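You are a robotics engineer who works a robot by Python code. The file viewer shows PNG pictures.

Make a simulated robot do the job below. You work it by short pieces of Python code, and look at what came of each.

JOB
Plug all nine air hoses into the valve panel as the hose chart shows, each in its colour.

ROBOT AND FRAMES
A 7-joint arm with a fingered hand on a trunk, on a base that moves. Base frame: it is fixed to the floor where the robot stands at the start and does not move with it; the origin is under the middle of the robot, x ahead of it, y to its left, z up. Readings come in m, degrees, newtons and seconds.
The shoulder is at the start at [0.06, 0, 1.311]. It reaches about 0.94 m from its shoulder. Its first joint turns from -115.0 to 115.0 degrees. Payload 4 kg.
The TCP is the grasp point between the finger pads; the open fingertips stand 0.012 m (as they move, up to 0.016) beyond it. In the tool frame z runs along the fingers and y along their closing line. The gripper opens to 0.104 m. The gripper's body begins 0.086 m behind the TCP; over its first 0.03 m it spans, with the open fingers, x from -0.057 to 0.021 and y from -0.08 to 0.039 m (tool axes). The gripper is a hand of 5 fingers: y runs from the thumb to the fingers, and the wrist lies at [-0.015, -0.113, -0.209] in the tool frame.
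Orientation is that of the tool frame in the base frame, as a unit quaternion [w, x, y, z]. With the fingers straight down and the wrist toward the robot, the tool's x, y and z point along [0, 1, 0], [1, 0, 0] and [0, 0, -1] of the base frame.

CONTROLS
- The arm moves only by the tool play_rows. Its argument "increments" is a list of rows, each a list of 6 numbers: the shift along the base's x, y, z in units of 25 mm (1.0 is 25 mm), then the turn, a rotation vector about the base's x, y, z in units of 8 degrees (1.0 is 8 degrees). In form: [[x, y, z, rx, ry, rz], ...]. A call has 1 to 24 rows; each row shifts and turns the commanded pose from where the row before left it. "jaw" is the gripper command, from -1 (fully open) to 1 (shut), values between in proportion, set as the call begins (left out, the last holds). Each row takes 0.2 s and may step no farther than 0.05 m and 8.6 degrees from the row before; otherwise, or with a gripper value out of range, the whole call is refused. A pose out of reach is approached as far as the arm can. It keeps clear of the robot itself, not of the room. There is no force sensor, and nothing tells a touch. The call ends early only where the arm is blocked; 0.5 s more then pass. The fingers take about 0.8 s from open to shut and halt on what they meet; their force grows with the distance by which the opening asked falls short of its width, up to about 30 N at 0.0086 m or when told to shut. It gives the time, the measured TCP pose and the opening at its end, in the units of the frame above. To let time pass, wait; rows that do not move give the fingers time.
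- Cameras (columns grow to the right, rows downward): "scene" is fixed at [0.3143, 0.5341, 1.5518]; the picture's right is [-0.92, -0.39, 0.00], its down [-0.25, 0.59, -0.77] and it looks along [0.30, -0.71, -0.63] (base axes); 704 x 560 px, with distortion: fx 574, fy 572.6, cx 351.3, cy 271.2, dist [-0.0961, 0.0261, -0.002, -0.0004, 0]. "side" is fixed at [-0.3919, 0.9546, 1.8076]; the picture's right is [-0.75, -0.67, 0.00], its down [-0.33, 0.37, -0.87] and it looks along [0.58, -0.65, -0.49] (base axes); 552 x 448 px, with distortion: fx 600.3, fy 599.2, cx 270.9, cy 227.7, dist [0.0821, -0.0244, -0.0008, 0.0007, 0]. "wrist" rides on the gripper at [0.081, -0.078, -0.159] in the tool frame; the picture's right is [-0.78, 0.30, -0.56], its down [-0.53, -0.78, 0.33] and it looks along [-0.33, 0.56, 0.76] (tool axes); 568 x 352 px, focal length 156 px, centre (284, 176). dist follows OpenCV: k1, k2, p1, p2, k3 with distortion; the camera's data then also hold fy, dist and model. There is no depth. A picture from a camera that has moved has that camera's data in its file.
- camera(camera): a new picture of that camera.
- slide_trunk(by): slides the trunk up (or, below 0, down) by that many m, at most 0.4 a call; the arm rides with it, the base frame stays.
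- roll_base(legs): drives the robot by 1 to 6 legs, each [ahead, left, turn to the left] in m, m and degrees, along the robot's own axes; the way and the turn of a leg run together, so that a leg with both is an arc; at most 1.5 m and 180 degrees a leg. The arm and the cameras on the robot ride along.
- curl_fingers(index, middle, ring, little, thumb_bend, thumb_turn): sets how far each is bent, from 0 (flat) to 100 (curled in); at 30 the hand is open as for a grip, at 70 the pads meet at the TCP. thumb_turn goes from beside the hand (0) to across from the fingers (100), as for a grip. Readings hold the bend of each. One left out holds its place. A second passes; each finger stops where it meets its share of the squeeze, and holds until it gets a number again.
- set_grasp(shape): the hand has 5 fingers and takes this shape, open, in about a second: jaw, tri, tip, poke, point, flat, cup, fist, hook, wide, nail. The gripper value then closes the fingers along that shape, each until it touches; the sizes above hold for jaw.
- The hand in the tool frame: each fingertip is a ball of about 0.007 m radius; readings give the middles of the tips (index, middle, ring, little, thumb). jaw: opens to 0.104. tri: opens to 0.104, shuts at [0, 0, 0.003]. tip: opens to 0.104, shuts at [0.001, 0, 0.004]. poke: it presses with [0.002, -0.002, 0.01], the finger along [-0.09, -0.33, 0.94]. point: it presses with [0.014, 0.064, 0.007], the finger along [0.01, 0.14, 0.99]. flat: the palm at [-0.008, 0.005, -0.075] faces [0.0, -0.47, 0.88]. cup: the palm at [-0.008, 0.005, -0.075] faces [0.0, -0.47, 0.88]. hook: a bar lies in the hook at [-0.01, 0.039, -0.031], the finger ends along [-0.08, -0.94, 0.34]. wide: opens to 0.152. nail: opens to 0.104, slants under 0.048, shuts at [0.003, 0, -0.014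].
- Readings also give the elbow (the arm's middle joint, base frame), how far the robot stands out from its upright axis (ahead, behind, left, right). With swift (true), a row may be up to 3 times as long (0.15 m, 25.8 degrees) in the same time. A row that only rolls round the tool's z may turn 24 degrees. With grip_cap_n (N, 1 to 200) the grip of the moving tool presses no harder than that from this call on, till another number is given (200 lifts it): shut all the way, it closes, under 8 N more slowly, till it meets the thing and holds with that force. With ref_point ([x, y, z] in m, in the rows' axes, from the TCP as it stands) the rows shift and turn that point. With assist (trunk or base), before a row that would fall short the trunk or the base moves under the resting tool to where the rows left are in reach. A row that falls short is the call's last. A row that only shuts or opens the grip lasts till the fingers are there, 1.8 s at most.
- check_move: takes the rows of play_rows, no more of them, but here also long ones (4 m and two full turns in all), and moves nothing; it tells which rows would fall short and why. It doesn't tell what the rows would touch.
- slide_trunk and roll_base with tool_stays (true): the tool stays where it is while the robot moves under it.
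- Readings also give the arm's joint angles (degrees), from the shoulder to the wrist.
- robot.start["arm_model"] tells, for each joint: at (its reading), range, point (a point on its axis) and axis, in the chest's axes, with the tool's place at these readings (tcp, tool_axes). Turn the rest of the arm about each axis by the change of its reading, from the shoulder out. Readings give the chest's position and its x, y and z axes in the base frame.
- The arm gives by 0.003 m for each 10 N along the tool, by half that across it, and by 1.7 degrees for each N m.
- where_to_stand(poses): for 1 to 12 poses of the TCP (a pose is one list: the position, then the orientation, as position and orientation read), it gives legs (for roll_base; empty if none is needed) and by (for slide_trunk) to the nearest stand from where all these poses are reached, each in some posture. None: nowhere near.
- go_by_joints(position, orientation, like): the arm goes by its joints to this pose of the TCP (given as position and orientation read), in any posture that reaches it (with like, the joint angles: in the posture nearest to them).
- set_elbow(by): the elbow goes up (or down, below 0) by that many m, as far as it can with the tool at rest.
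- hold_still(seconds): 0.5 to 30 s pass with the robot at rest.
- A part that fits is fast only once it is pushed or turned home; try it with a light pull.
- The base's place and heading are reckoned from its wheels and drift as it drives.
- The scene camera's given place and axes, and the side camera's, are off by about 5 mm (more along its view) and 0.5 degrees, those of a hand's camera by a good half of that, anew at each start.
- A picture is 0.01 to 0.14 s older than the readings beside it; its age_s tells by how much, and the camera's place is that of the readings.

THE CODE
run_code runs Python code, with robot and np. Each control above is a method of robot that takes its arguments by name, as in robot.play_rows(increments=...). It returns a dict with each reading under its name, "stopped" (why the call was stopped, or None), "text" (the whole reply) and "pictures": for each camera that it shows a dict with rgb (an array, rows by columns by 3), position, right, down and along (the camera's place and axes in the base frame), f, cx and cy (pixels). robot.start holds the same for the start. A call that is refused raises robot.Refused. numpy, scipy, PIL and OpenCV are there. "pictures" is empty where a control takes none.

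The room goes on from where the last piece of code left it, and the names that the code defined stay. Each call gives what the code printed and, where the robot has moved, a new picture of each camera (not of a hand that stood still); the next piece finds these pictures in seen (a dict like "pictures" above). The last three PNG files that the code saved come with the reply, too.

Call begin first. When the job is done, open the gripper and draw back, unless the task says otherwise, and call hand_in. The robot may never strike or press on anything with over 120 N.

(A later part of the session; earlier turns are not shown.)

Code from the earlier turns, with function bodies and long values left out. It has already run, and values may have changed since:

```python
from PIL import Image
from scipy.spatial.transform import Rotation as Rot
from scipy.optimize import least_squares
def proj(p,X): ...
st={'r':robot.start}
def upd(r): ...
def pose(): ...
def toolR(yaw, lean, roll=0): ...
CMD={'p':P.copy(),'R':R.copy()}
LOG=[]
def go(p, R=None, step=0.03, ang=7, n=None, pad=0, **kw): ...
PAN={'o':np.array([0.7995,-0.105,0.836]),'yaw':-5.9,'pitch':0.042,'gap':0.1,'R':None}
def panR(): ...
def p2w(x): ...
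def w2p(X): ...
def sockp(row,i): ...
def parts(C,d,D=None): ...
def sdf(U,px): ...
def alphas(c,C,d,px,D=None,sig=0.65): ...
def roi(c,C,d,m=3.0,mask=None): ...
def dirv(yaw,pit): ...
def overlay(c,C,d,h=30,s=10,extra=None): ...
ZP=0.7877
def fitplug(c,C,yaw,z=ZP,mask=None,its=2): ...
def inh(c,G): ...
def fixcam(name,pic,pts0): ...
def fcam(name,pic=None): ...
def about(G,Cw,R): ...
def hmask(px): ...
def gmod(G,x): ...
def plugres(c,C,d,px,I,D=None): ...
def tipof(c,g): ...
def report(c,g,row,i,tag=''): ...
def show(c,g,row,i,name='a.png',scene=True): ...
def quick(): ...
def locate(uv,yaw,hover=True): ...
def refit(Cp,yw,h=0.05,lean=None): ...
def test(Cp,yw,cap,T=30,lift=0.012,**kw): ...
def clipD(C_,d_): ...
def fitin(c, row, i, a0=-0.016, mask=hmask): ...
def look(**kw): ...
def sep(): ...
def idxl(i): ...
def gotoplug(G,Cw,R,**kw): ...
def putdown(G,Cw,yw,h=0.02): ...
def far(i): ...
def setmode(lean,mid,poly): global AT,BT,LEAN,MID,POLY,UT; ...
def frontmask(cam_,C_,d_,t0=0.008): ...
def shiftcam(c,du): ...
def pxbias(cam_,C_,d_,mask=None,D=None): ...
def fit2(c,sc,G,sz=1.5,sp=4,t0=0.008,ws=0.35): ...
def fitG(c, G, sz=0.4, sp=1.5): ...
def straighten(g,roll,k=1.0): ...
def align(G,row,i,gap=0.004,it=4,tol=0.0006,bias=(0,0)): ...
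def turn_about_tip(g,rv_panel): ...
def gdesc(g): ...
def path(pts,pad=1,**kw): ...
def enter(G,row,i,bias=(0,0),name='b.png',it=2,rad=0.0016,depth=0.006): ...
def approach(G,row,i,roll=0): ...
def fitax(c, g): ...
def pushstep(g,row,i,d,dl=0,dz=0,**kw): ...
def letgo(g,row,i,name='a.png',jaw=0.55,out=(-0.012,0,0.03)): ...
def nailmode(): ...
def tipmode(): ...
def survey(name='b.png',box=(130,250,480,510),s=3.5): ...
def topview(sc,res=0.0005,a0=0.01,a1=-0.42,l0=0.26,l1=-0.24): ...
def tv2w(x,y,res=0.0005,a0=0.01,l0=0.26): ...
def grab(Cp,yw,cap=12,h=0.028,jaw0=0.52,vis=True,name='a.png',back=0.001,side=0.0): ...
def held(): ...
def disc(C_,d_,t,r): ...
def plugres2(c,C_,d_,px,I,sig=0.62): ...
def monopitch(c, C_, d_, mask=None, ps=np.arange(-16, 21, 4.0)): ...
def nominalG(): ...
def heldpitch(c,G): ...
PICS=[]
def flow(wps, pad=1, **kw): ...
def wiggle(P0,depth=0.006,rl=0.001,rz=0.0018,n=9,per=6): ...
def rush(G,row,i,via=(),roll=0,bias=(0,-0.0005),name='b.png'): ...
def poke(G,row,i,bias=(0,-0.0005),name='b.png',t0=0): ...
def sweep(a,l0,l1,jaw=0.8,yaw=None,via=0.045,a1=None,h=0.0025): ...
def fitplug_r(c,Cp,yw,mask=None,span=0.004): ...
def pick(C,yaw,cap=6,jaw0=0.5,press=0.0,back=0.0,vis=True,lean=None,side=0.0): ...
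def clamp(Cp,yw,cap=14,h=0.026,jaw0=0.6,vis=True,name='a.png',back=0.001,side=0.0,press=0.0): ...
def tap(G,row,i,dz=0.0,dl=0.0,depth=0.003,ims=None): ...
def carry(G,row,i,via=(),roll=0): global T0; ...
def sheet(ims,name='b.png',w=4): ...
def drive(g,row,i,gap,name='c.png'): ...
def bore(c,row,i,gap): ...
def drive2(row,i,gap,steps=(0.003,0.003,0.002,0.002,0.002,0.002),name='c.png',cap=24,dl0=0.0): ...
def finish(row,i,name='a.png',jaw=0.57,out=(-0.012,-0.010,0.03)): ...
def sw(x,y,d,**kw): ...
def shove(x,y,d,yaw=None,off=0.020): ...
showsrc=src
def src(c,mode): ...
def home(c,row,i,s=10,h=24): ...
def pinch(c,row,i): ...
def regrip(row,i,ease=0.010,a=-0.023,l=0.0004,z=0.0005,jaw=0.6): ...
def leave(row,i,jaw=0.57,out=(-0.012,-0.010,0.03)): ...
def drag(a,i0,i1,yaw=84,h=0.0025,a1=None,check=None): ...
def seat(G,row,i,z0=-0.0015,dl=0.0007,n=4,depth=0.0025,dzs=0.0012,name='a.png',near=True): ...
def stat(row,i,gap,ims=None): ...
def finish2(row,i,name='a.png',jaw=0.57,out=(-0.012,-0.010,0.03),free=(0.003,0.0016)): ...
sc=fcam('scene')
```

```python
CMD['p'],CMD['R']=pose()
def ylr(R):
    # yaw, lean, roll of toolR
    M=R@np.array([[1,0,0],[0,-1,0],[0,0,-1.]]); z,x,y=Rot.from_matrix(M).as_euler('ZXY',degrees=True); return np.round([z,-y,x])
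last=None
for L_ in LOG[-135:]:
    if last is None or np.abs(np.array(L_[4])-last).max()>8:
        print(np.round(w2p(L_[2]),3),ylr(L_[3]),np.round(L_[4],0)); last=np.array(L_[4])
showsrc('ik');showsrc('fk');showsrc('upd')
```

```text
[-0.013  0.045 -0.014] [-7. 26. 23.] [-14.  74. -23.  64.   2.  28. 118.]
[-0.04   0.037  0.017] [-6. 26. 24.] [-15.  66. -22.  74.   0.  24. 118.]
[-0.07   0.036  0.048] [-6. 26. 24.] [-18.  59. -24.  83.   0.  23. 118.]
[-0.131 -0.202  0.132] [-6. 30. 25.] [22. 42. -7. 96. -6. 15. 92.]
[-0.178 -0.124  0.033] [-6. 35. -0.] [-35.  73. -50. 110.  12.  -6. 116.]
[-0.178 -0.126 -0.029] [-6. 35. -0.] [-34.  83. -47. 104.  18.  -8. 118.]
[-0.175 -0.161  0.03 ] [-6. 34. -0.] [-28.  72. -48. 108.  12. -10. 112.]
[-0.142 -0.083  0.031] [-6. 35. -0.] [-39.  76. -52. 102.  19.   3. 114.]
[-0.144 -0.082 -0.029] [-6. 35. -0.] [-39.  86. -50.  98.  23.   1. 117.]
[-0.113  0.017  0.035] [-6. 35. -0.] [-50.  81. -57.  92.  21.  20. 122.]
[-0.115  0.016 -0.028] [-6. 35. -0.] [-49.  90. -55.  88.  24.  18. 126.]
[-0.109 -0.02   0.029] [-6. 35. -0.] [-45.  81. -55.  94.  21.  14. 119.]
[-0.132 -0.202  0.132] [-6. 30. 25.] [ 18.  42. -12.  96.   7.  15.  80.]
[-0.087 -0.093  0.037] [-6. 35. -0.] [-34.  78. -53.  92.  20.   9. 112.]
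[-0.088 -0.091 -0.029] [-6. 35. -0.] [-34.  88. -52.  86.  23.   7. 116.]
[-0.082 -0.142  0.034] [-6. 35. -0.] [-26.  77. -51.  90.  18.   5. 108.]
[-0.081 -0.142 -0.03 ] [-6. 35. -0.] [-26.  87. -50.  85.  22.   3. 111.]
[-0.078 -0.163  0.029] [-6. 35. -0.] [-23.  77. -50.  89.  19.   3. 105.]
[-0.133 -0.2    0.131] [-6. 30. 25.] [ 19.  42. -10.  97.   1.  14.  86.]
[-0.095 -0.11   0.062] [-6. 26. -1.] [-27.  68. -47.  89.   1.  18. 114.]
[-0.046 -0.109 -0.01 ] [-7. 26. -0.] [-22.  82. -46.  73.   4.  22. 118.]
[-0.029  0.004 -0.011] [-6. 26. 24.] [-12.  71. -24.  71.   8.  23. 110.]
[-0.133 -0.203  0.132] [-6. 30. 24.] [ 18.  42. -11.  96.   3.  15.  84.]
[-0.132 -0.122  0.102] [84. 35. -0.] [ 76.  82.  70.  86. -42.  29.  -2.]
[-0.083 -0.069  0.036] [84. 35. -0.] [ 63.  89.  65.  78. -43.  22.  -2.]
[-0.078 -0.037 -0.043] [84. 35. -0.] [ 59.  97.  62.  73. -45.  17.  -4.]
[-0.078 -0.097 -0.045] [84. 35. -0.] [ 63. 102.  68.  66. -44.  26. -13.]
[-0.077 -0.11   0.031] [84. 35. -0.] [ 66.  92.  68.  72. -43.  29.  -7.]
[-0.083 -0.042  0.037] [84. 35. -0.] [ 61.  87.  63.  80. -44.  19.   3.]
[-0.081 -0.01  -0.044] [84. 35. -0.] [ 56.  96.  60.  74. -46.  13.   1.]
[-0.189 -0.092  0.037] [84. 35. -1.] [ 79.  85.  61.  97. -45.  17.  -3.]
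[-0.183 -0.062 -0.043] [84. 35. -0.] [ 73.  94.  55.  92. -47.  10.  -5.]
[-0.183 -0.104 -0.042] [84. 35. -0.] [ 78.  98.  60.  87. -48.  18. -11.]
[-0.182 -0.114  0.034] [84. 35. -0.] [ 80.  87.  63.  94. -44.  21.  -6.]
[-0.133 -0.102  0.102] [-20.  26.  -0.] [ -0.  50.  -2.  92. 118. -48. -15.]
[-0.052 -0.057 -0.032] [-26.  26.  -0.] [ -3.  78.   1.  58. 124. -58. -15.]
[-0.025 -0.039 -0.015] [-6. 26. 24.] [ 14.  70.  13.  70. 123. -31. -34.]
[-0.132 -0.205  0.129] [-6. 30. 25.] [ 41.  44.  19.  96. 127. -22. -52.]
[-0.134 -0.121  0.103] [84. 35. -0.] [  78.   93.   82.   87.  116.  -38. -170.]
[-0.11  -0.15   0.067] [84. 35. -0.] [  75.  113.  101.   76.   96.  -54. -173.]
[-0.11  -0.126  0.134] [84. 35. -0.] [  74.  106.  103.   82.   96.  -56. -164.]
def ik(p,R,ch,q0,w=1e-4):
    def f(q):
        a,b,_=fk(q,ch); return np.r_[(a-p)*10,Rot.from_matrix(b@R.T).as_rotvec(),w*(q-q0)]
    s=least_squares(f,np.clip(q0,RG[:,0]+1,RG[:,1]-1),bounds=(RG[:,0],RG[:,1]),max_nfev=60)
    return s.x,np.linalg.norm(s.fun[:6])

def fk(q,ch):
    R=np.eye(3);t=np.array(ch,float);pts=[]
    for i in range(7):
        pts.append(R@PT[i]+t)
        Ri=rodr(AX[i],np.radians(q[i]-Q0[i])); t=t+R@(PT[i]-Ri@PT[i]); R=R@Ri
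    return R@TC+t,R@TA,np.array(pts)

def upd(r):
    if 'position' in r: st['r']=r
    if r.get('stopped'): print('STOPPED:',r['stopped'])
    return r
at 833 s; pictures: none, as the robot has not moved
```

```python
def guard(r,tol=0.016):
    p,R=pose(); e=np.linalg.norm(p-CMD['p']); an=np.degrees(Rot.from_matrix(R@CMD['R'].T).magnitude())
    if r.get('stopped') or e>tol or an>5:
        CMD['p'],CMD['R']=p,R; print(r['text'][:400]); raise RuntimeError('short by %.1f mm %.1f deg'%(e*1000,an))
    return r
if 'go0' not in globals(): go0,flow0,path0=go,flow,path
def go(*a,**k): return guard(go0(*a,**k))
def flow(*a,**k): return guard(flow0(*a,**k))
def path(*a,**k): return guard(path0(*a,**k))
def quat(R): q=Rot.from_matrix(R).as_quat(); return [float(q[3]),float(q[0]),float(q[1]),float(q[2])]
def byjoints(p,R,like):
    r=upd(robot.go_by_joints(position=[float(v) for v in p],orientation=quat(R),like=[float(v) for v in like])); CMD['p'],CMD['R']=np.array(p),R.copy(); guard(r); print('joints',r['joint angles'])
def J(): return np.round(st['r']['joint angles'])
go(p2w([-0.26,-0.08,0.24]),toolR(70,30)); print(J())
byjoints(p2w([-0.26,-0.08,0.24]),toolR(84,35),[80,65,60,110,-45,20,0])
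```

```text
[  93.   93.  108.  121.   84.  -62. -120.]
joints [96.4, 58.1, 81.3, 113.7, -27.1, 28.2, 2.7]
at 839 s; pictures: scene, wrist, side
```

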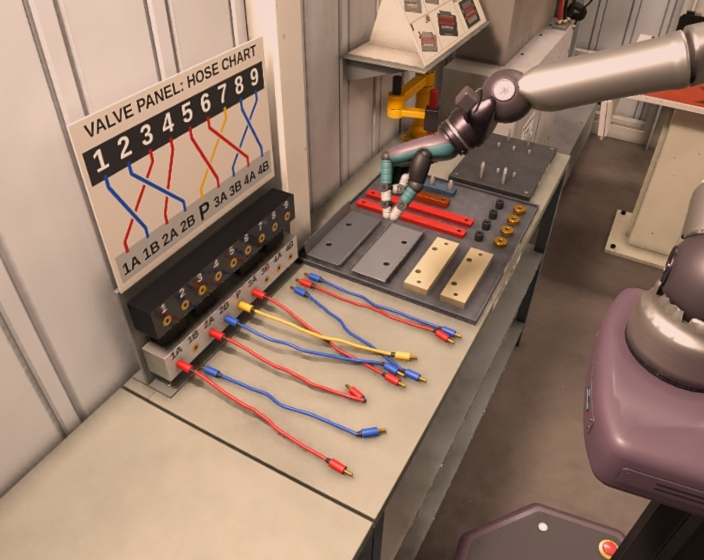

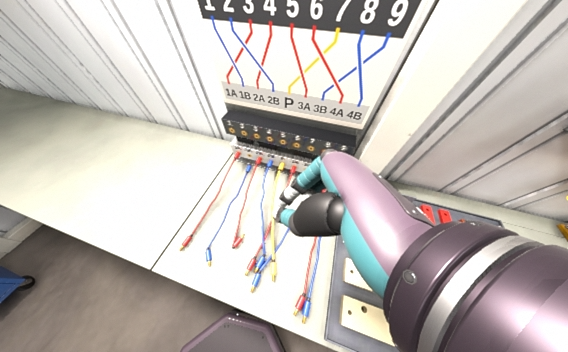

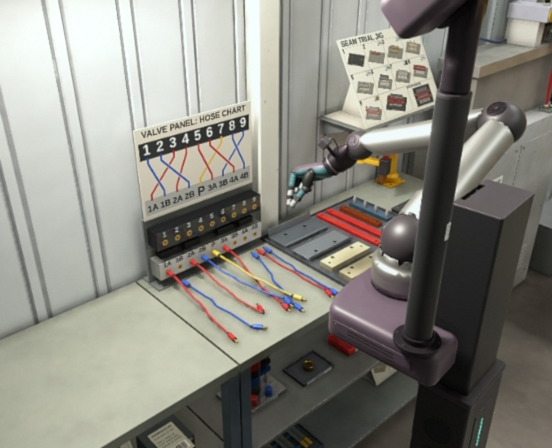

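```python
drag(-0.085,7.28,6.58); print(J())
sc=fcam('scene'); Image.fromarray(topview(sc)).save('b.png')
```

```text
[ 66.  89.  64.  72. -34.  28. -12.]
at 849 s; pictures: scene, wrist, side, b.png
```

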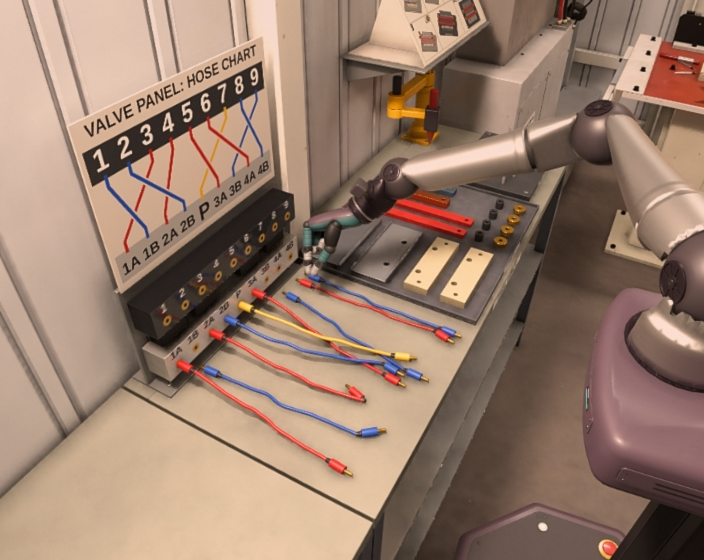

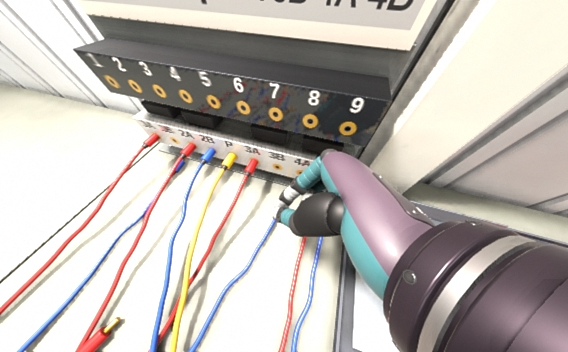

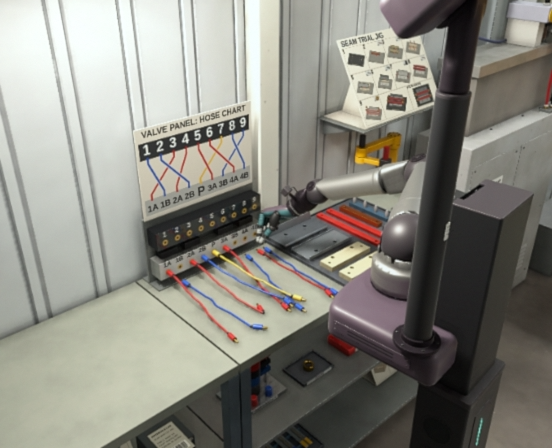

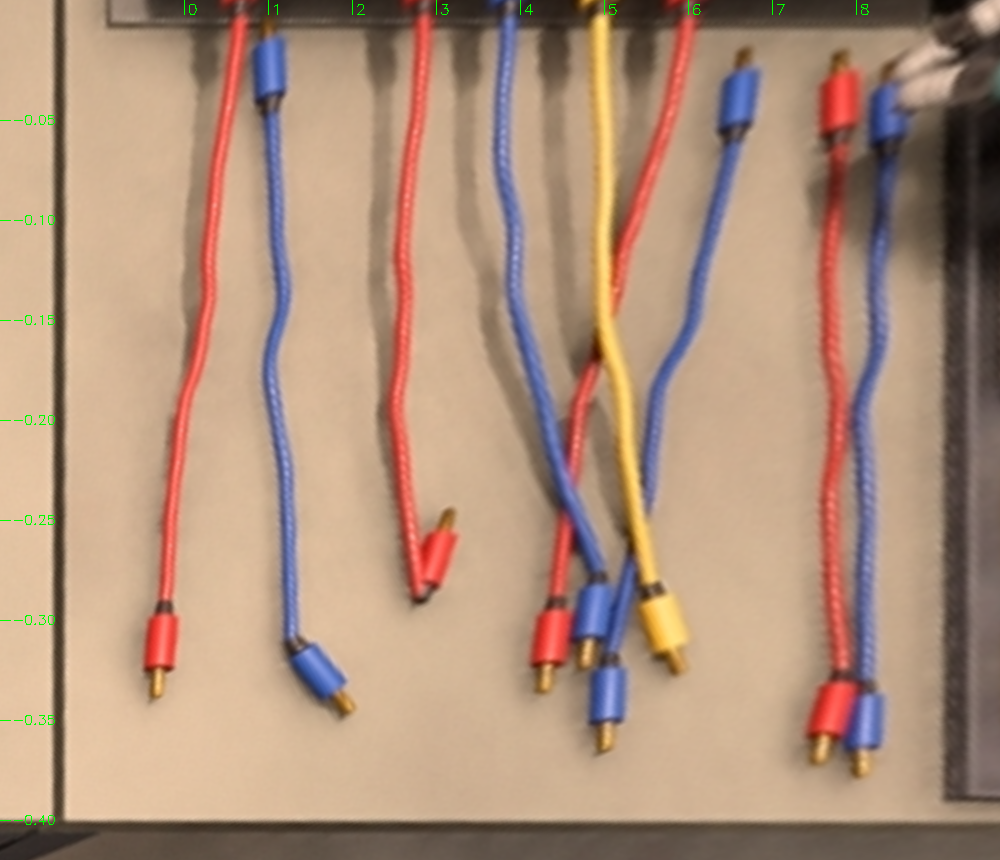

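```python
def drive3(row,i,gap,name='c.png',sgn=1):
    ims=[]
    for d in (0.003,0.003,0.002,0.002,0.002):
        c=PICS[-1]; pl=pinch(c,row,i)[1]
        go(CMD['p']+panR()@[d,sgn*0.25*d+np.clip(-(pl-0.0000)*0.5,-0.001,0.001),0],step=0.002,pad=1,jaw=1,grip_cap_n=24)
        gap=stat(row,i,gap-1,ims); ld=(CMD['p']-PICS[-1]['ep'])@panR()
        if gap<0.7 or sep()<0.017 or pinch(PICS[-1],row,i)[0]>-0.0105 or ld[0]>0.009: break
    if gap>=0.7 and sep()>0.017:
        for d in ([0,sgn*0.0012,0],[0.0005,sgn*0.001,0],[0,0,-0.0015],[0.0005,0,0.003]):
            go(CMD['p']+panR()@d,step=0.002,pad=1); gap=stat(row,i,gap-1,ims)
            if gap<0.7 or pinch(PICS[-1],row,i)[0]>-0.0105: break
    Image.fromarray(np.hstack(ims[-4:])).save(name); return gap
go(p2w([-0.13,-0.2,0.13]),toolR(-6,30,25)); print(J())
nailmode()
Cp=tv2w(740,98); Cp[2]=ZP
go(p2w([-0.09,-0.11,0.05]),toolR(-14,26)); print(J())
G=clamp(Cp,-15,cap=13,jaw0=0.56,name='c.png')
carry(G,0,6,roll=24); print(J())
g,gap=seat(G,0,6)
```

```text
[ 15.  43. -16.  96.  15.  15.  75.]
[-30.  75. -53.  84.  15.  26. 112.]
 refit [-2.9  1.8  0. ] 3.2 0.76
 low refit [ 0.1 -0.2  0. ] 0.0 0.77
 pick err [-0.9  0.3 -0.1]
 at bench: mid-plug mm [-0.7 -0.1  1.6] cmd-est [-1.5  0.8 -1.2]
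 closed [ 0.0033  0.01   -0.0133] [ 0.0034 -0.0127 -0.0159] plug-MID (f,l,u) [ 0.9  0.2 -1.4]
 gripped sep 0.0227 fit [ 1.3 -1.   0.  -0.1  0. ]
[ -4.  72. -26.  71.  20.  21.  91.]
before tip(a,l,z)mm [-4.7  0.9 -0.4] yaw,pitch [-1.4 -0.9] cmd-est [-0.8  0.3 -1.2] gw 0.0076 n 2
   in-hand [ 0.1  0.9  0.  -1.6  0. ]
near   tip(a,l,z)mm [-3.3 -0.4 -2.9] yaw,pitch [-2.3 -1.3] cmd-est [-0.9  1.2  0.2] gw 0.0076 n 2
   gap 11.4 tip [ 2.1  0.4 -1.7] slip [-0.5  0.1  1.4] lead [-1.   1.8  0.3] sep 0.0229 t 5.2
at 870 s; pictures: scene, wrist, side, c.png, a.png
```

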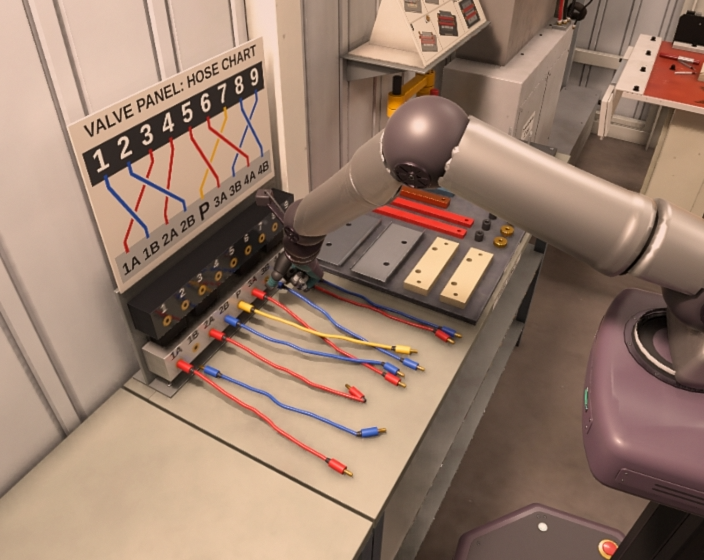

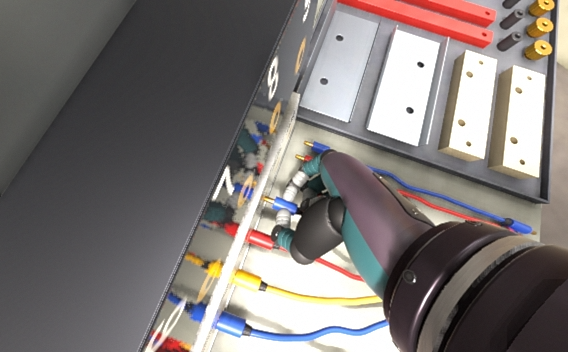

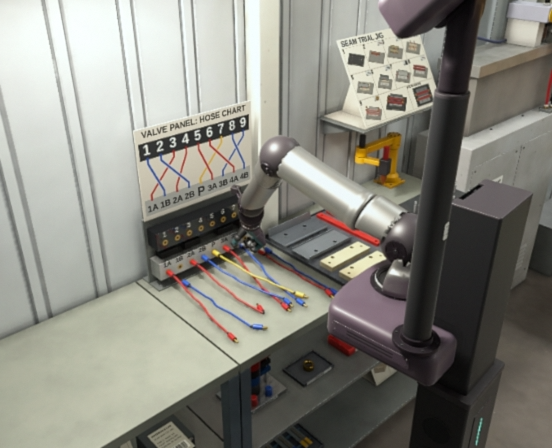

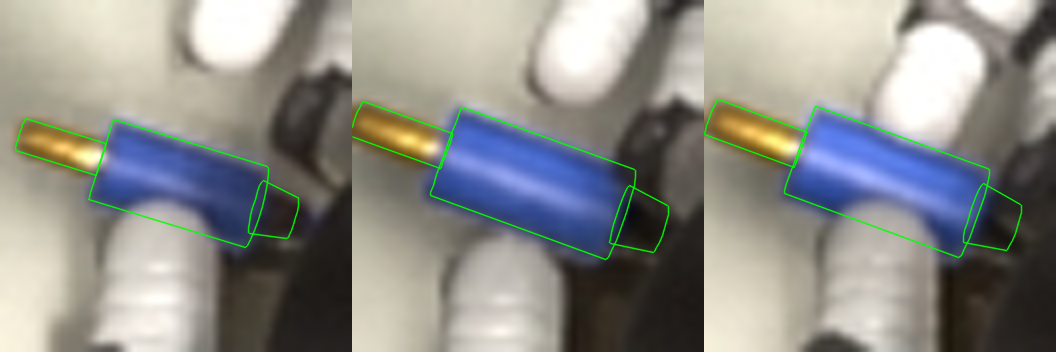

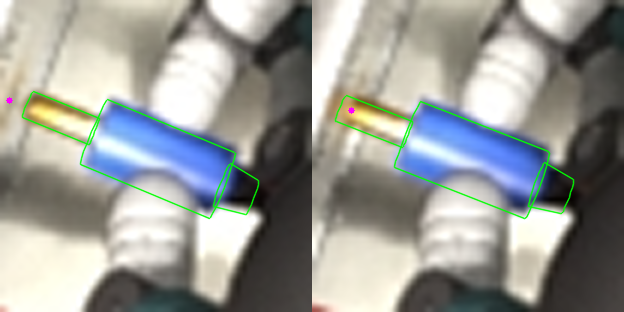

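```python
def drive3(row,i,gap,name='c.png',sgn=1,mx=0.0062):
    ims=[]
    for d in (0.004,0.003,0.003,0.002,0.002,0.002):
        c=PICS[-1]; pl=pinch(c,row,i)[1]
        go(CMD['p']+panR()@[d,sgn*0.25*d*(gap<9.5)+np.clip(-pl*0.5,-0.001,0.001),0],step=0.002,pad=1,jaw=1,grip_cap_n=24 if gap<9.5 else 14)
        gap=stat(row,i,gap-(2.5 if gap>7 else 1),ims); ld=(CMD['p']-PICS[-1]['ep'])@panR()
        if gap<0.7 or sep()<0.017 or pinch(PICS[-1],row,i)[0]>-0.0105 or ld[0]-FREE[0]>mx: break
    if gap>=0.7 and sep()>0.017:
        for d in ([0,sgn*0.0012,0],[0.0005,sgn*0.001,0],[0,0,-0.0015],[0.0005,0,0.003]):
            go(CMD['p']+panR()@d,step=0.002,pad=1); gap=stat(row,i,gap-1,ims)
            if gap<0.7 or pinch(PICS[-1],row,i)[0]>-0.0105: break
    Image.fromarray(np.hstack(ims[-4:])).save(name); return gap
FREE=(CMD['p']-PICS[-1]['ep'])@panR()
gap=drive3(0,6,gap)
```

```text
gap,lat,yaw [ 8.2  0.8 -4.3] mid lat 2.4 pinch [-22.8   1.4  -0.5] lead [-0.6  0.4  0.6] sep 0.0229
  gap,lat,yaw [ 6.9  0.7 -0.9] mid lat 1.0 pinch [-21.6   0.7  -0.1] lead [1.3 1.1 0.2] sep 0.0218
  gap,lat,yaw [ 6.1  0.3 -0.3] mid lat 0.4 pinch [-20.2   0.3  -0.4] lead [2.9 2.  0.5] sep 0.0218
  gap,lat,yaw [ 5.8  0.4 -0. ] mid lat 0.4 pinch [-19.4   0.5  -0.5] lead [4.  2.1 0.6] sep 0.0218
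  gap,lat,yaw [6.3 0.9 0.3] mid lat 0.8 pinch [-19.1   1.1  -1.2] lead [5.8 1.8 1.3] sep 0.0223
  gap,lat,yaw [6.3 0.9 0.4] mid lat 0.8 pinch [-19.2   1.2  -1.2] lead [5.8 2.9 1.3] sep 0.0223
  gap,lat,yaw [6.2 1.  0.1] mid lat 0.9 pinch [-19.1   1.4  -1.1] lead [6.3 3.7 1.2] sep 0.0223
  gap,lat,yaw [ 6.1  1.  -0.3] mid lat 1.1 pinch [-19.1   1.4  -1.1] lead [ 6.2  3.7 -0.3] sep 0.0223
  gap,lat,yaw [5.9 0.9 0.1] mid lat 0.9 pinch [-18.9   1.4  -1.1] lead [6.6 3.7 2.8] sep 0.0223
at 877 s; pictures: scene, wrist, side, c.png
```

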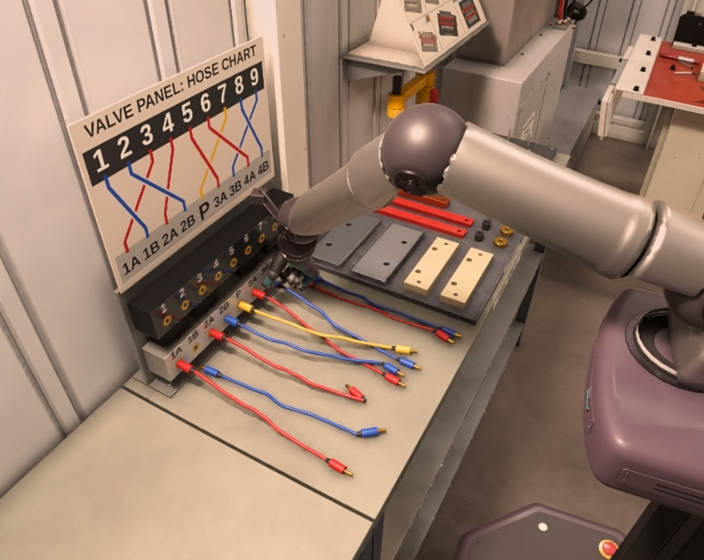

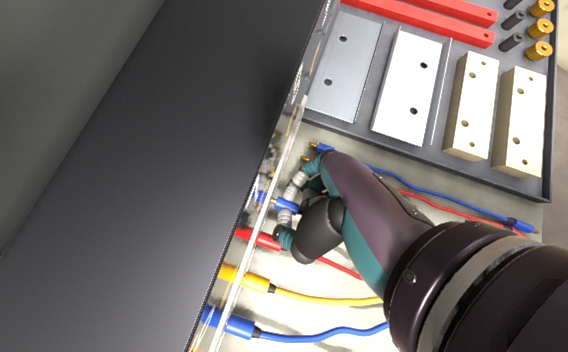

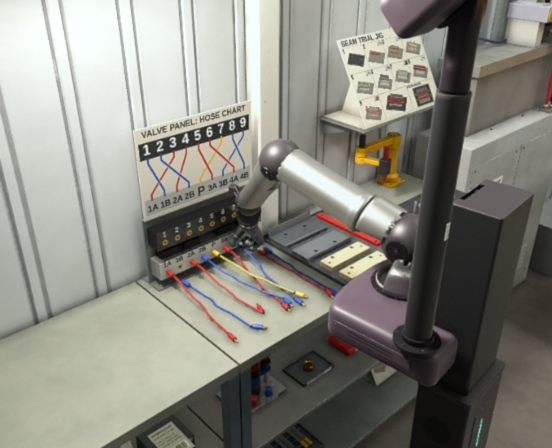

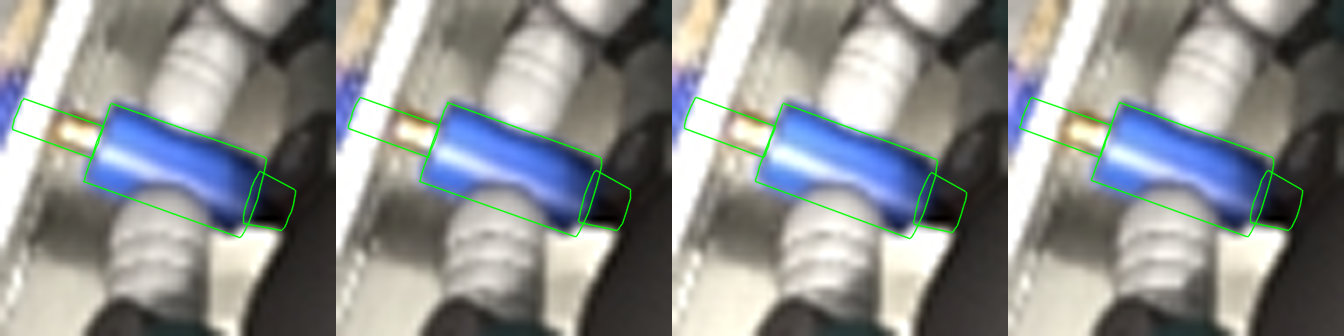

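```python
def rock(row,i,gap,seq,name='c.png'):
    ims=[]
    for d in seq:
        go(CMD['p']+panR()@(np.array(d)/1000),step=0.002,pad=1); gap=stat(row,i,gap-1,ims)
        if gap<0.7 or pinch(PICS[-1],row,i)[0]>-0.0105 or sep()<0.017: break
    Image.fromarray(np.hstack(ims[-4:])).save(name); return gap
gap=rock(0,6,gap,[(0,-0.8,-3.5),(0,0,-1.5),(0,-1.5,0),(0,-1.5,0),(0,0,1.5)])
```

```text
gap,lat,yaw [4.3 0.4 0.1] mid lat 0.4 pinch [-17.3   0.8  -0. ] lead [ 4.9  3.5 -1.9] sep 0.0223
  gap,lat,yaw [ 4.3  0.4 -0. ] mid lat 0.4 pinch [-17.2   0.8  -0.5] lead [ 4.7  3.4 -2.9] sep 0.0216
  gap,lat,yaw [ 4.2  0.9 -0. ] mid lat 0.9 pinch [-17.    1.2  -1.5] lead [ 4.7  1.5 -1.9] sep 0.0216
  gap,lat,yaw [4.2 0.8 0.2] mid lat 0.8 pinch [-17.    1.   -1.7] lead [ 4.6  0.2 -1.7] sep 0.0216
  gap,lat,yaw [4.2 0.7 0.2] mid lat 0.7 pinch [-17.    0.9  -1.6] lead [ 4.6  0.3 -0.3] sep 0.0216
at 880 s; pictures: scene, wrist, side, c.png
```

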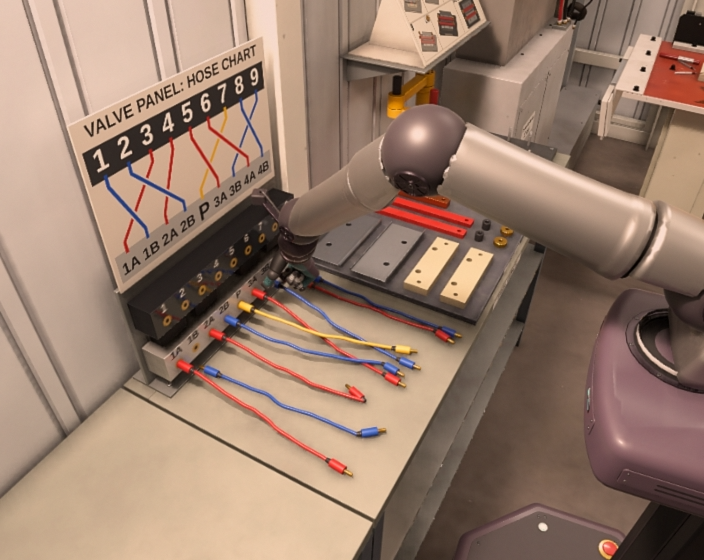

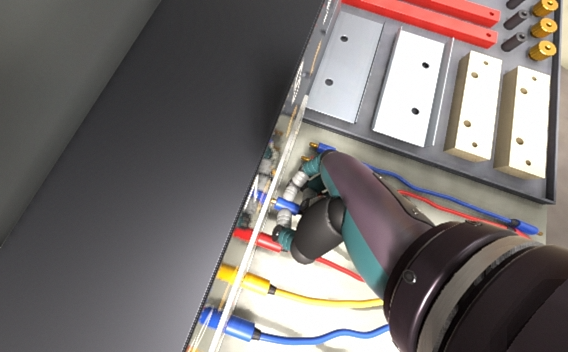

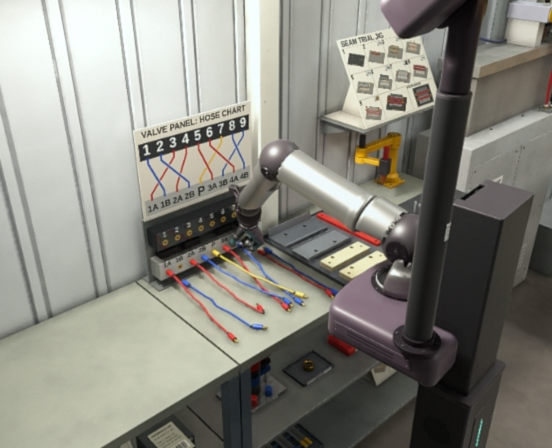

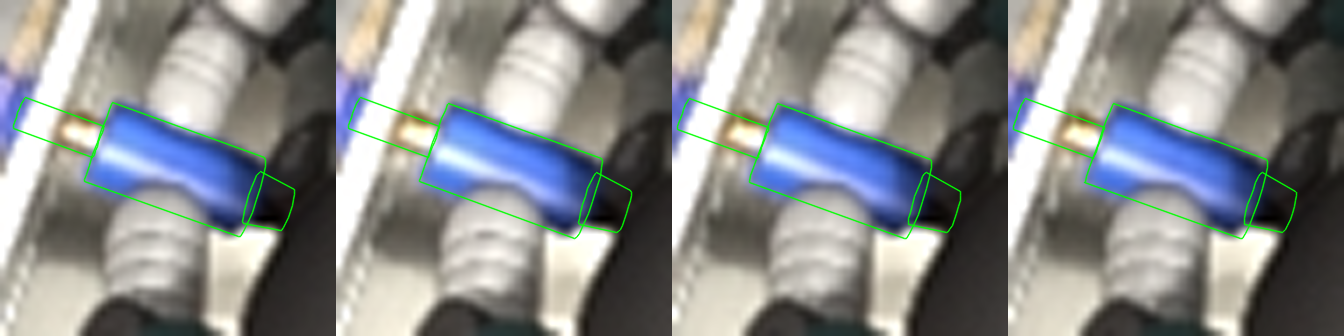

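```python
gap=rock(0,6,gap,[(2.0,2.6,-1.6),(1.2,0.7,-0.5),(0.5,1.0,0),(0,0,-1.2),(0,0,2.4)])
```

```text
gap,lat,yaw [4.  0.8 0.1] mid lat 0.8 pinch [-16.7   1.1  -1.8] lead [ 6.4  2.8 -1.7] sep 0.0216
  gap,lat,yaw [4.6 0.1 1.2] mid lat -0.3 pinch [-16.2   0.8  -1.7] lead [ 7.   3.8 -2.3] sep 0.0215
  gap,lat,yaw [4.5 0.  1.1] mid lat -0.3 pinch [-16.    0.9  -1.7] lead [ 7.3  4.6 -2.3] sep 0.0215
  gap,lat,yaw [4.5 0.1 1.1] mid lat -0.2 pinch [-16.    1.   -1.8] lead [ 7.2  4.5 -3.4] sep 0.0215
  gap,lat,yaw [ 4.5 -0.   1.1] mid lat -0.3 pinch [-15.9   1.   -1.7] lead [ 7.2  4.6 -1.1] sep 0.0215
at 883 s; pictures: scene, wrist, side, c.png
```

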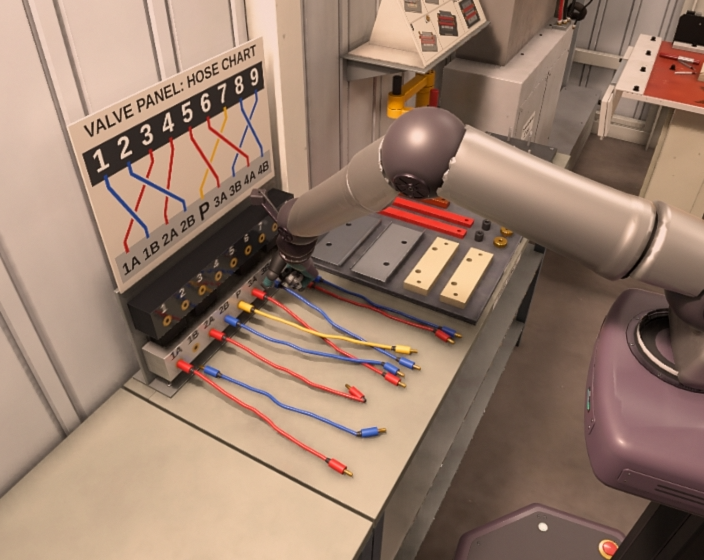

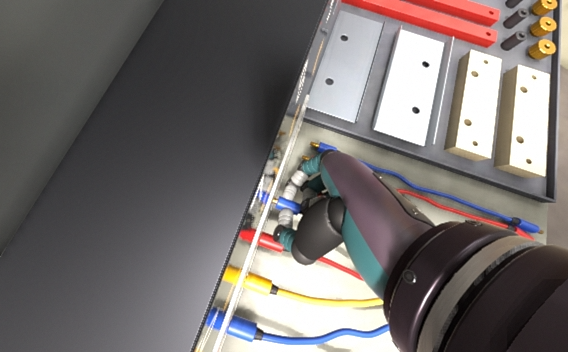

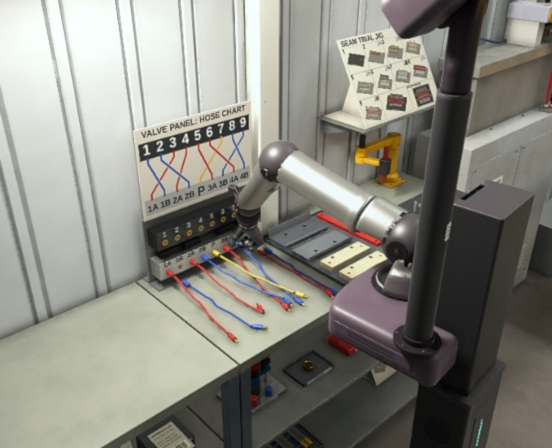

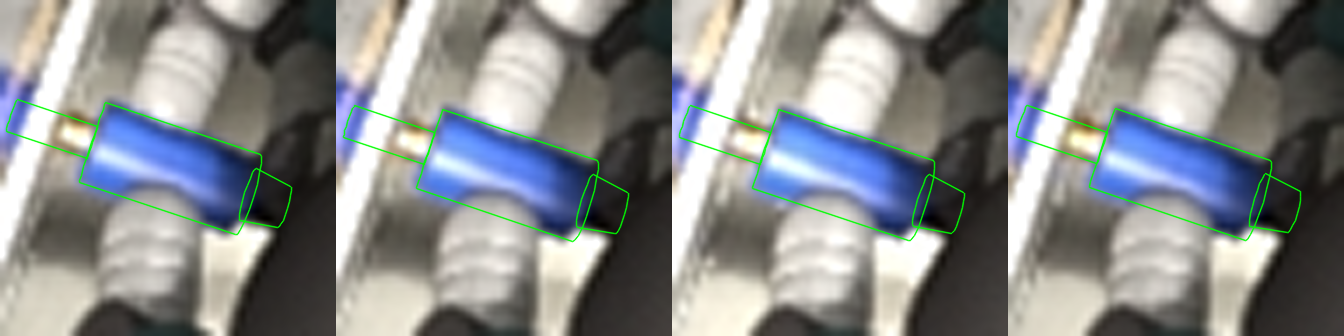

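```python
ims=regrip(0,6,ease=0.007,a=-0.0215,l=0.0007,z=0.0003)
Image.fromarray(np.hstack(ims)).save('b.png')
gap=stat(0,6,4)
gap=rock(0,6,gap,[(3,0.5,-0.6),(2,0.4,-0.5),(2,0.4,-0.5),(1.5,0.4,-0.3)])
```

```text
open pinch [-15.2   0.2  -0.3]
  open pinch [-21.4   1.7  -2.2]
  shut pinch [-20.9   1.2  -1.6] lead [-1.2  0.6  1.1] sep 0.0223
  gap,lat,yaw [ 3.4 -0.2 -2. ] mid lat 0.4 pinch [-20.9   1.2  -1.6] lead [-1.2  0.6  1.1] sep 0.0223
  gap,lat,yaw [ 3.3  0.7 -2.2] mid lat 1.3 pinch [-20.7   2.1  -2.1] lead [1.6 0.2 1. ] sep 0.0223
  gap,lat,yaw [3.6 0.2 0.5] mid lat 0.1 pinch [-19.6   1.7  -2.6] lead [2.5 1.1 1. ] sep 0.0228
  gap,lat,yaw [ 2.5  0.7 -2.3] mid lat 1.3 pinch [-20.4   2.9  -3. ] lead [5.4 0.2 0.9] sep 0.0232
  gap,lat,yaw [ 1.7  0.1 -0.6] mid lat 0.2 pinch [-19.5   1.9  -3.1] lead [5.9 1.6 0.7] sep 0.0231
at 892 s; pictures: scene, wrist, side, b.png, c.png
```

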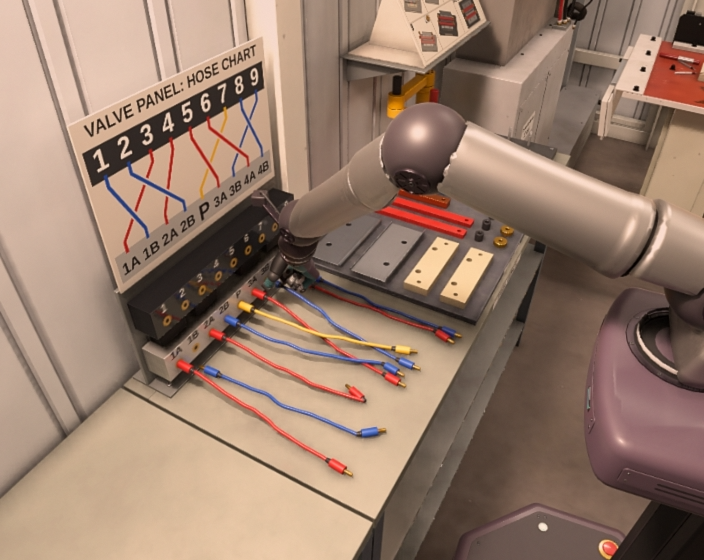

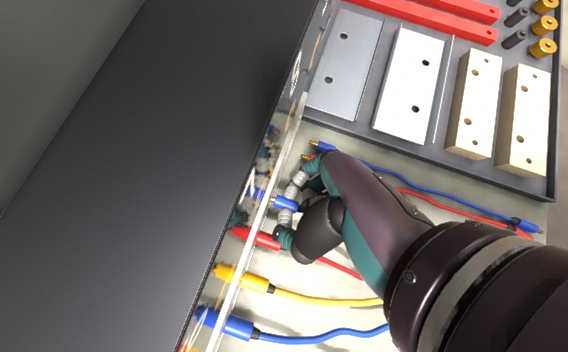

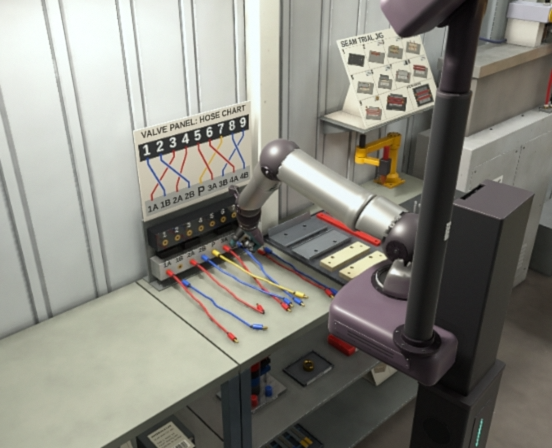

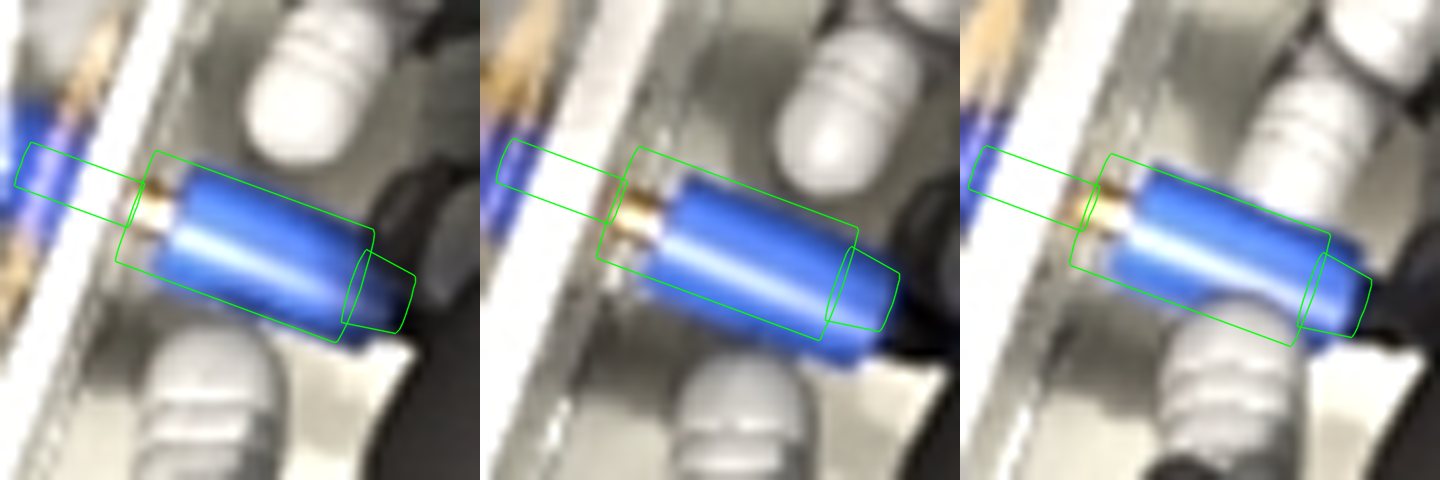

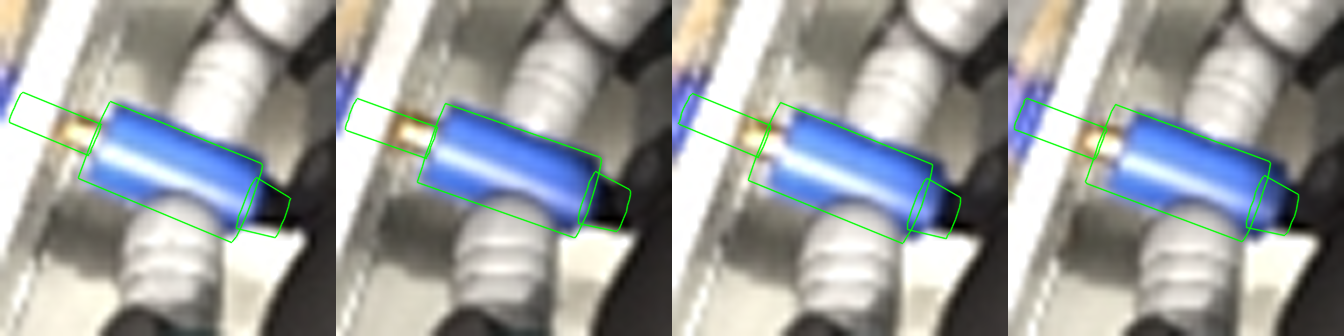

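```python
def fitin2(c,row,i,mask=None,lo=-1,hi=14):
    mask=hmask
    mk=lambda x:(p2w(sockp(row,i)+[0,x[1]/1000,0])-dirv(PAN['yaw']+x[2],0)*(0.013+x[0]/1000),dirv(PAN['yaw']+x[2],0))
    P=np.vstack([np.vstack(parts(*mk([g_,0,0]),clipD(*mk([g_,0,0])))[:3]) for g_ in (lo,hi)])
    px0,I0=roi(c,*mk([lo+0.5,0,0]),m=2.5,mask=mask); px1,I1=roi(c,*mk([min(hi,9),0,0]),m=2.5,mask=mask)
    px=np.vstack([px0,px1]);I=np.vstack([I0,I1]); px,k=np.unique(px,axis=0,return_index=True); I=I[k]
    # keep what lies in front of the face
    u0=proj(c,p2w(sockp(row,i)))[0]; u1=proj(c,p2w(sockp(row,i)+[-0.01,0,0]))[0]; t=(u1-u0)/np.linalg.norm(u1-u0)
    k=(px-u0)@t>0.3; px=px[k];I=I[k]
    E=[(np.sum(np.sqrt(1+plugres(c,*mk([g_,l_,0]),px,I,clipD(*mk([g_,l_,0])))**2)),g_,l_) for g_ in np.arange(lo+0.5,hi,1.0) for l_ in (-0.8,0.8)]
    _,g_,l_=min(E)
    x=least_squares(lambda x:np.r_[plugres(c,*mk(x),px,I,clipD(*mk(x)))*0.25,x[1]/1.0,x[2]/5],np.array([g_,l_,0.]),loss='soft_l1',f_scale=0.5,max_nfev=25,x_scale=[1,1,4]).x
    return x,mk(x)
import time
t0=time.time()
for c in PICS[-6:]: print(np.round(fitin2(c,0,6)[0],1))
print(time.time()-t0)
def stat(row,i,gap=None,ims=None):
    c=look(); x,m=fitin2(c,row,i); tail=x[1]-np.radians(x[2])*(13+x[0]); PICS.append(c)
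    print('  gap,lat,yaw',np.round(x,1),'mid lat',round(tail,1),'pinch',np.round(pinch(c,row,i)*1000,1),'lead',np.round((CMD['p']-c['ep'])@panR()*1000,1),'sep',round(sep(),4))
    if ims is not None: ims.append(overlay(c,*m,h=24,s=7))
    return x[0]
gap=rock(0,6,gap,[(0.5,-0.5,1.5),(0.5,-0.5,1.5),(0.5,0,1.5)])
```

```text
[ 4.5 -0.   1.1]
[ 3.5 -0.1 -1.6]
[ 3.6  0.9 -1.1]
[-1.2  0.  -1.4]
[ 3.5  1.  -0.6]
[4.5 0.3 1.3]
2.675288200378418
  gap,lat,yaw [-1.3  0.1  1.6] mid lat -0.2 pinch [-15.2   1.3  -1.5] lead [2.1 1.7 0.6] sep 0.0229
at 893 s; pictures: scene, wrist, side, c.png
```

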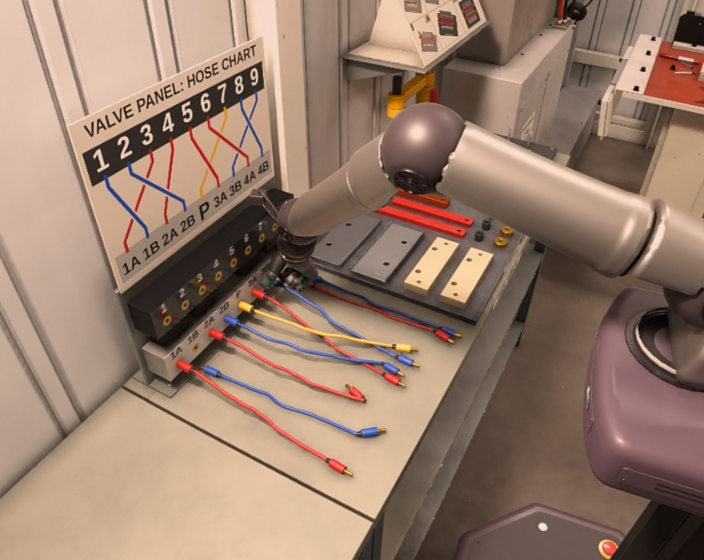

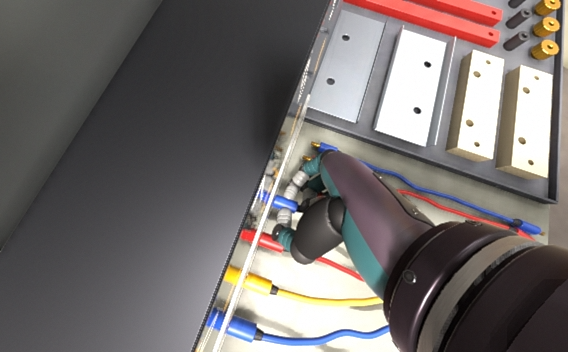

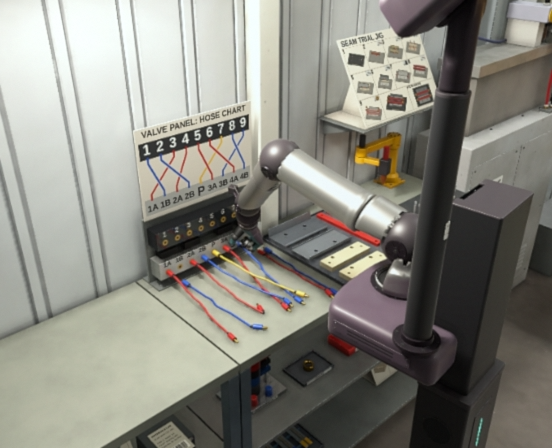

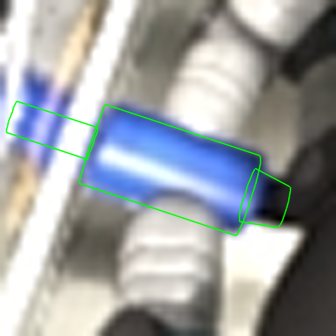

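```python
def finish3(row,i,name='a.png',jaw=0.57,out=(-0.012,-0.010,0.03),press=0.0055):
    ims=[]; c=look(); ld=(CMD['p']-c['ep'])@panR(); ex=ld[0]-FREE[0]
    if ex<press:
        go(CMD['p']+panR()@[press-ex,0,0],step=0.002,pad=1); print(' press',end=''); stat(row,i,0,ims); ld=(CMD['p']-PICS[-1]['ep'])@panR()
    go(CMD['p']+panR()@[FREE[0]-ld[0]-0.007,(FREE[1]-ld[1])*0.7,0],step=0.003,pad=1,jaw=1,grip_cap_n=14)
    print(' pull ',end=''); g1=stat(row,i,0,ims)
    go(CMD['p']+panR()@[0.004,0,0]); c=leave(row,i,jaw,out); ims.append(home(c,row,i,s=7))
    Image.fromarray(np.hstack(ims)).save(name)
finish3(0,6)
sc=survey(); print(J())
```

```text
press  gap,lat,yaw [-1.4  0.2  1. ] mid lat 0.0 pinch [-15.1   1.5  -1.5] lead [4.4 1.5 0.6] sep 0.0219
 pull   gap,lat,yaw [-0.6  0.1 -1.8] mid lat 0.5 pinch [-17.8   1.2   0.2] lead [-5.3  2.  -1.2] sep 0.024
   free: gap [ 0.3  1.  -0.7] 5
[ 14.  43. -16.  96.  17.  15.  73.]
at 903 s; pictures: scene, wrist, side, a.png, b.png
```

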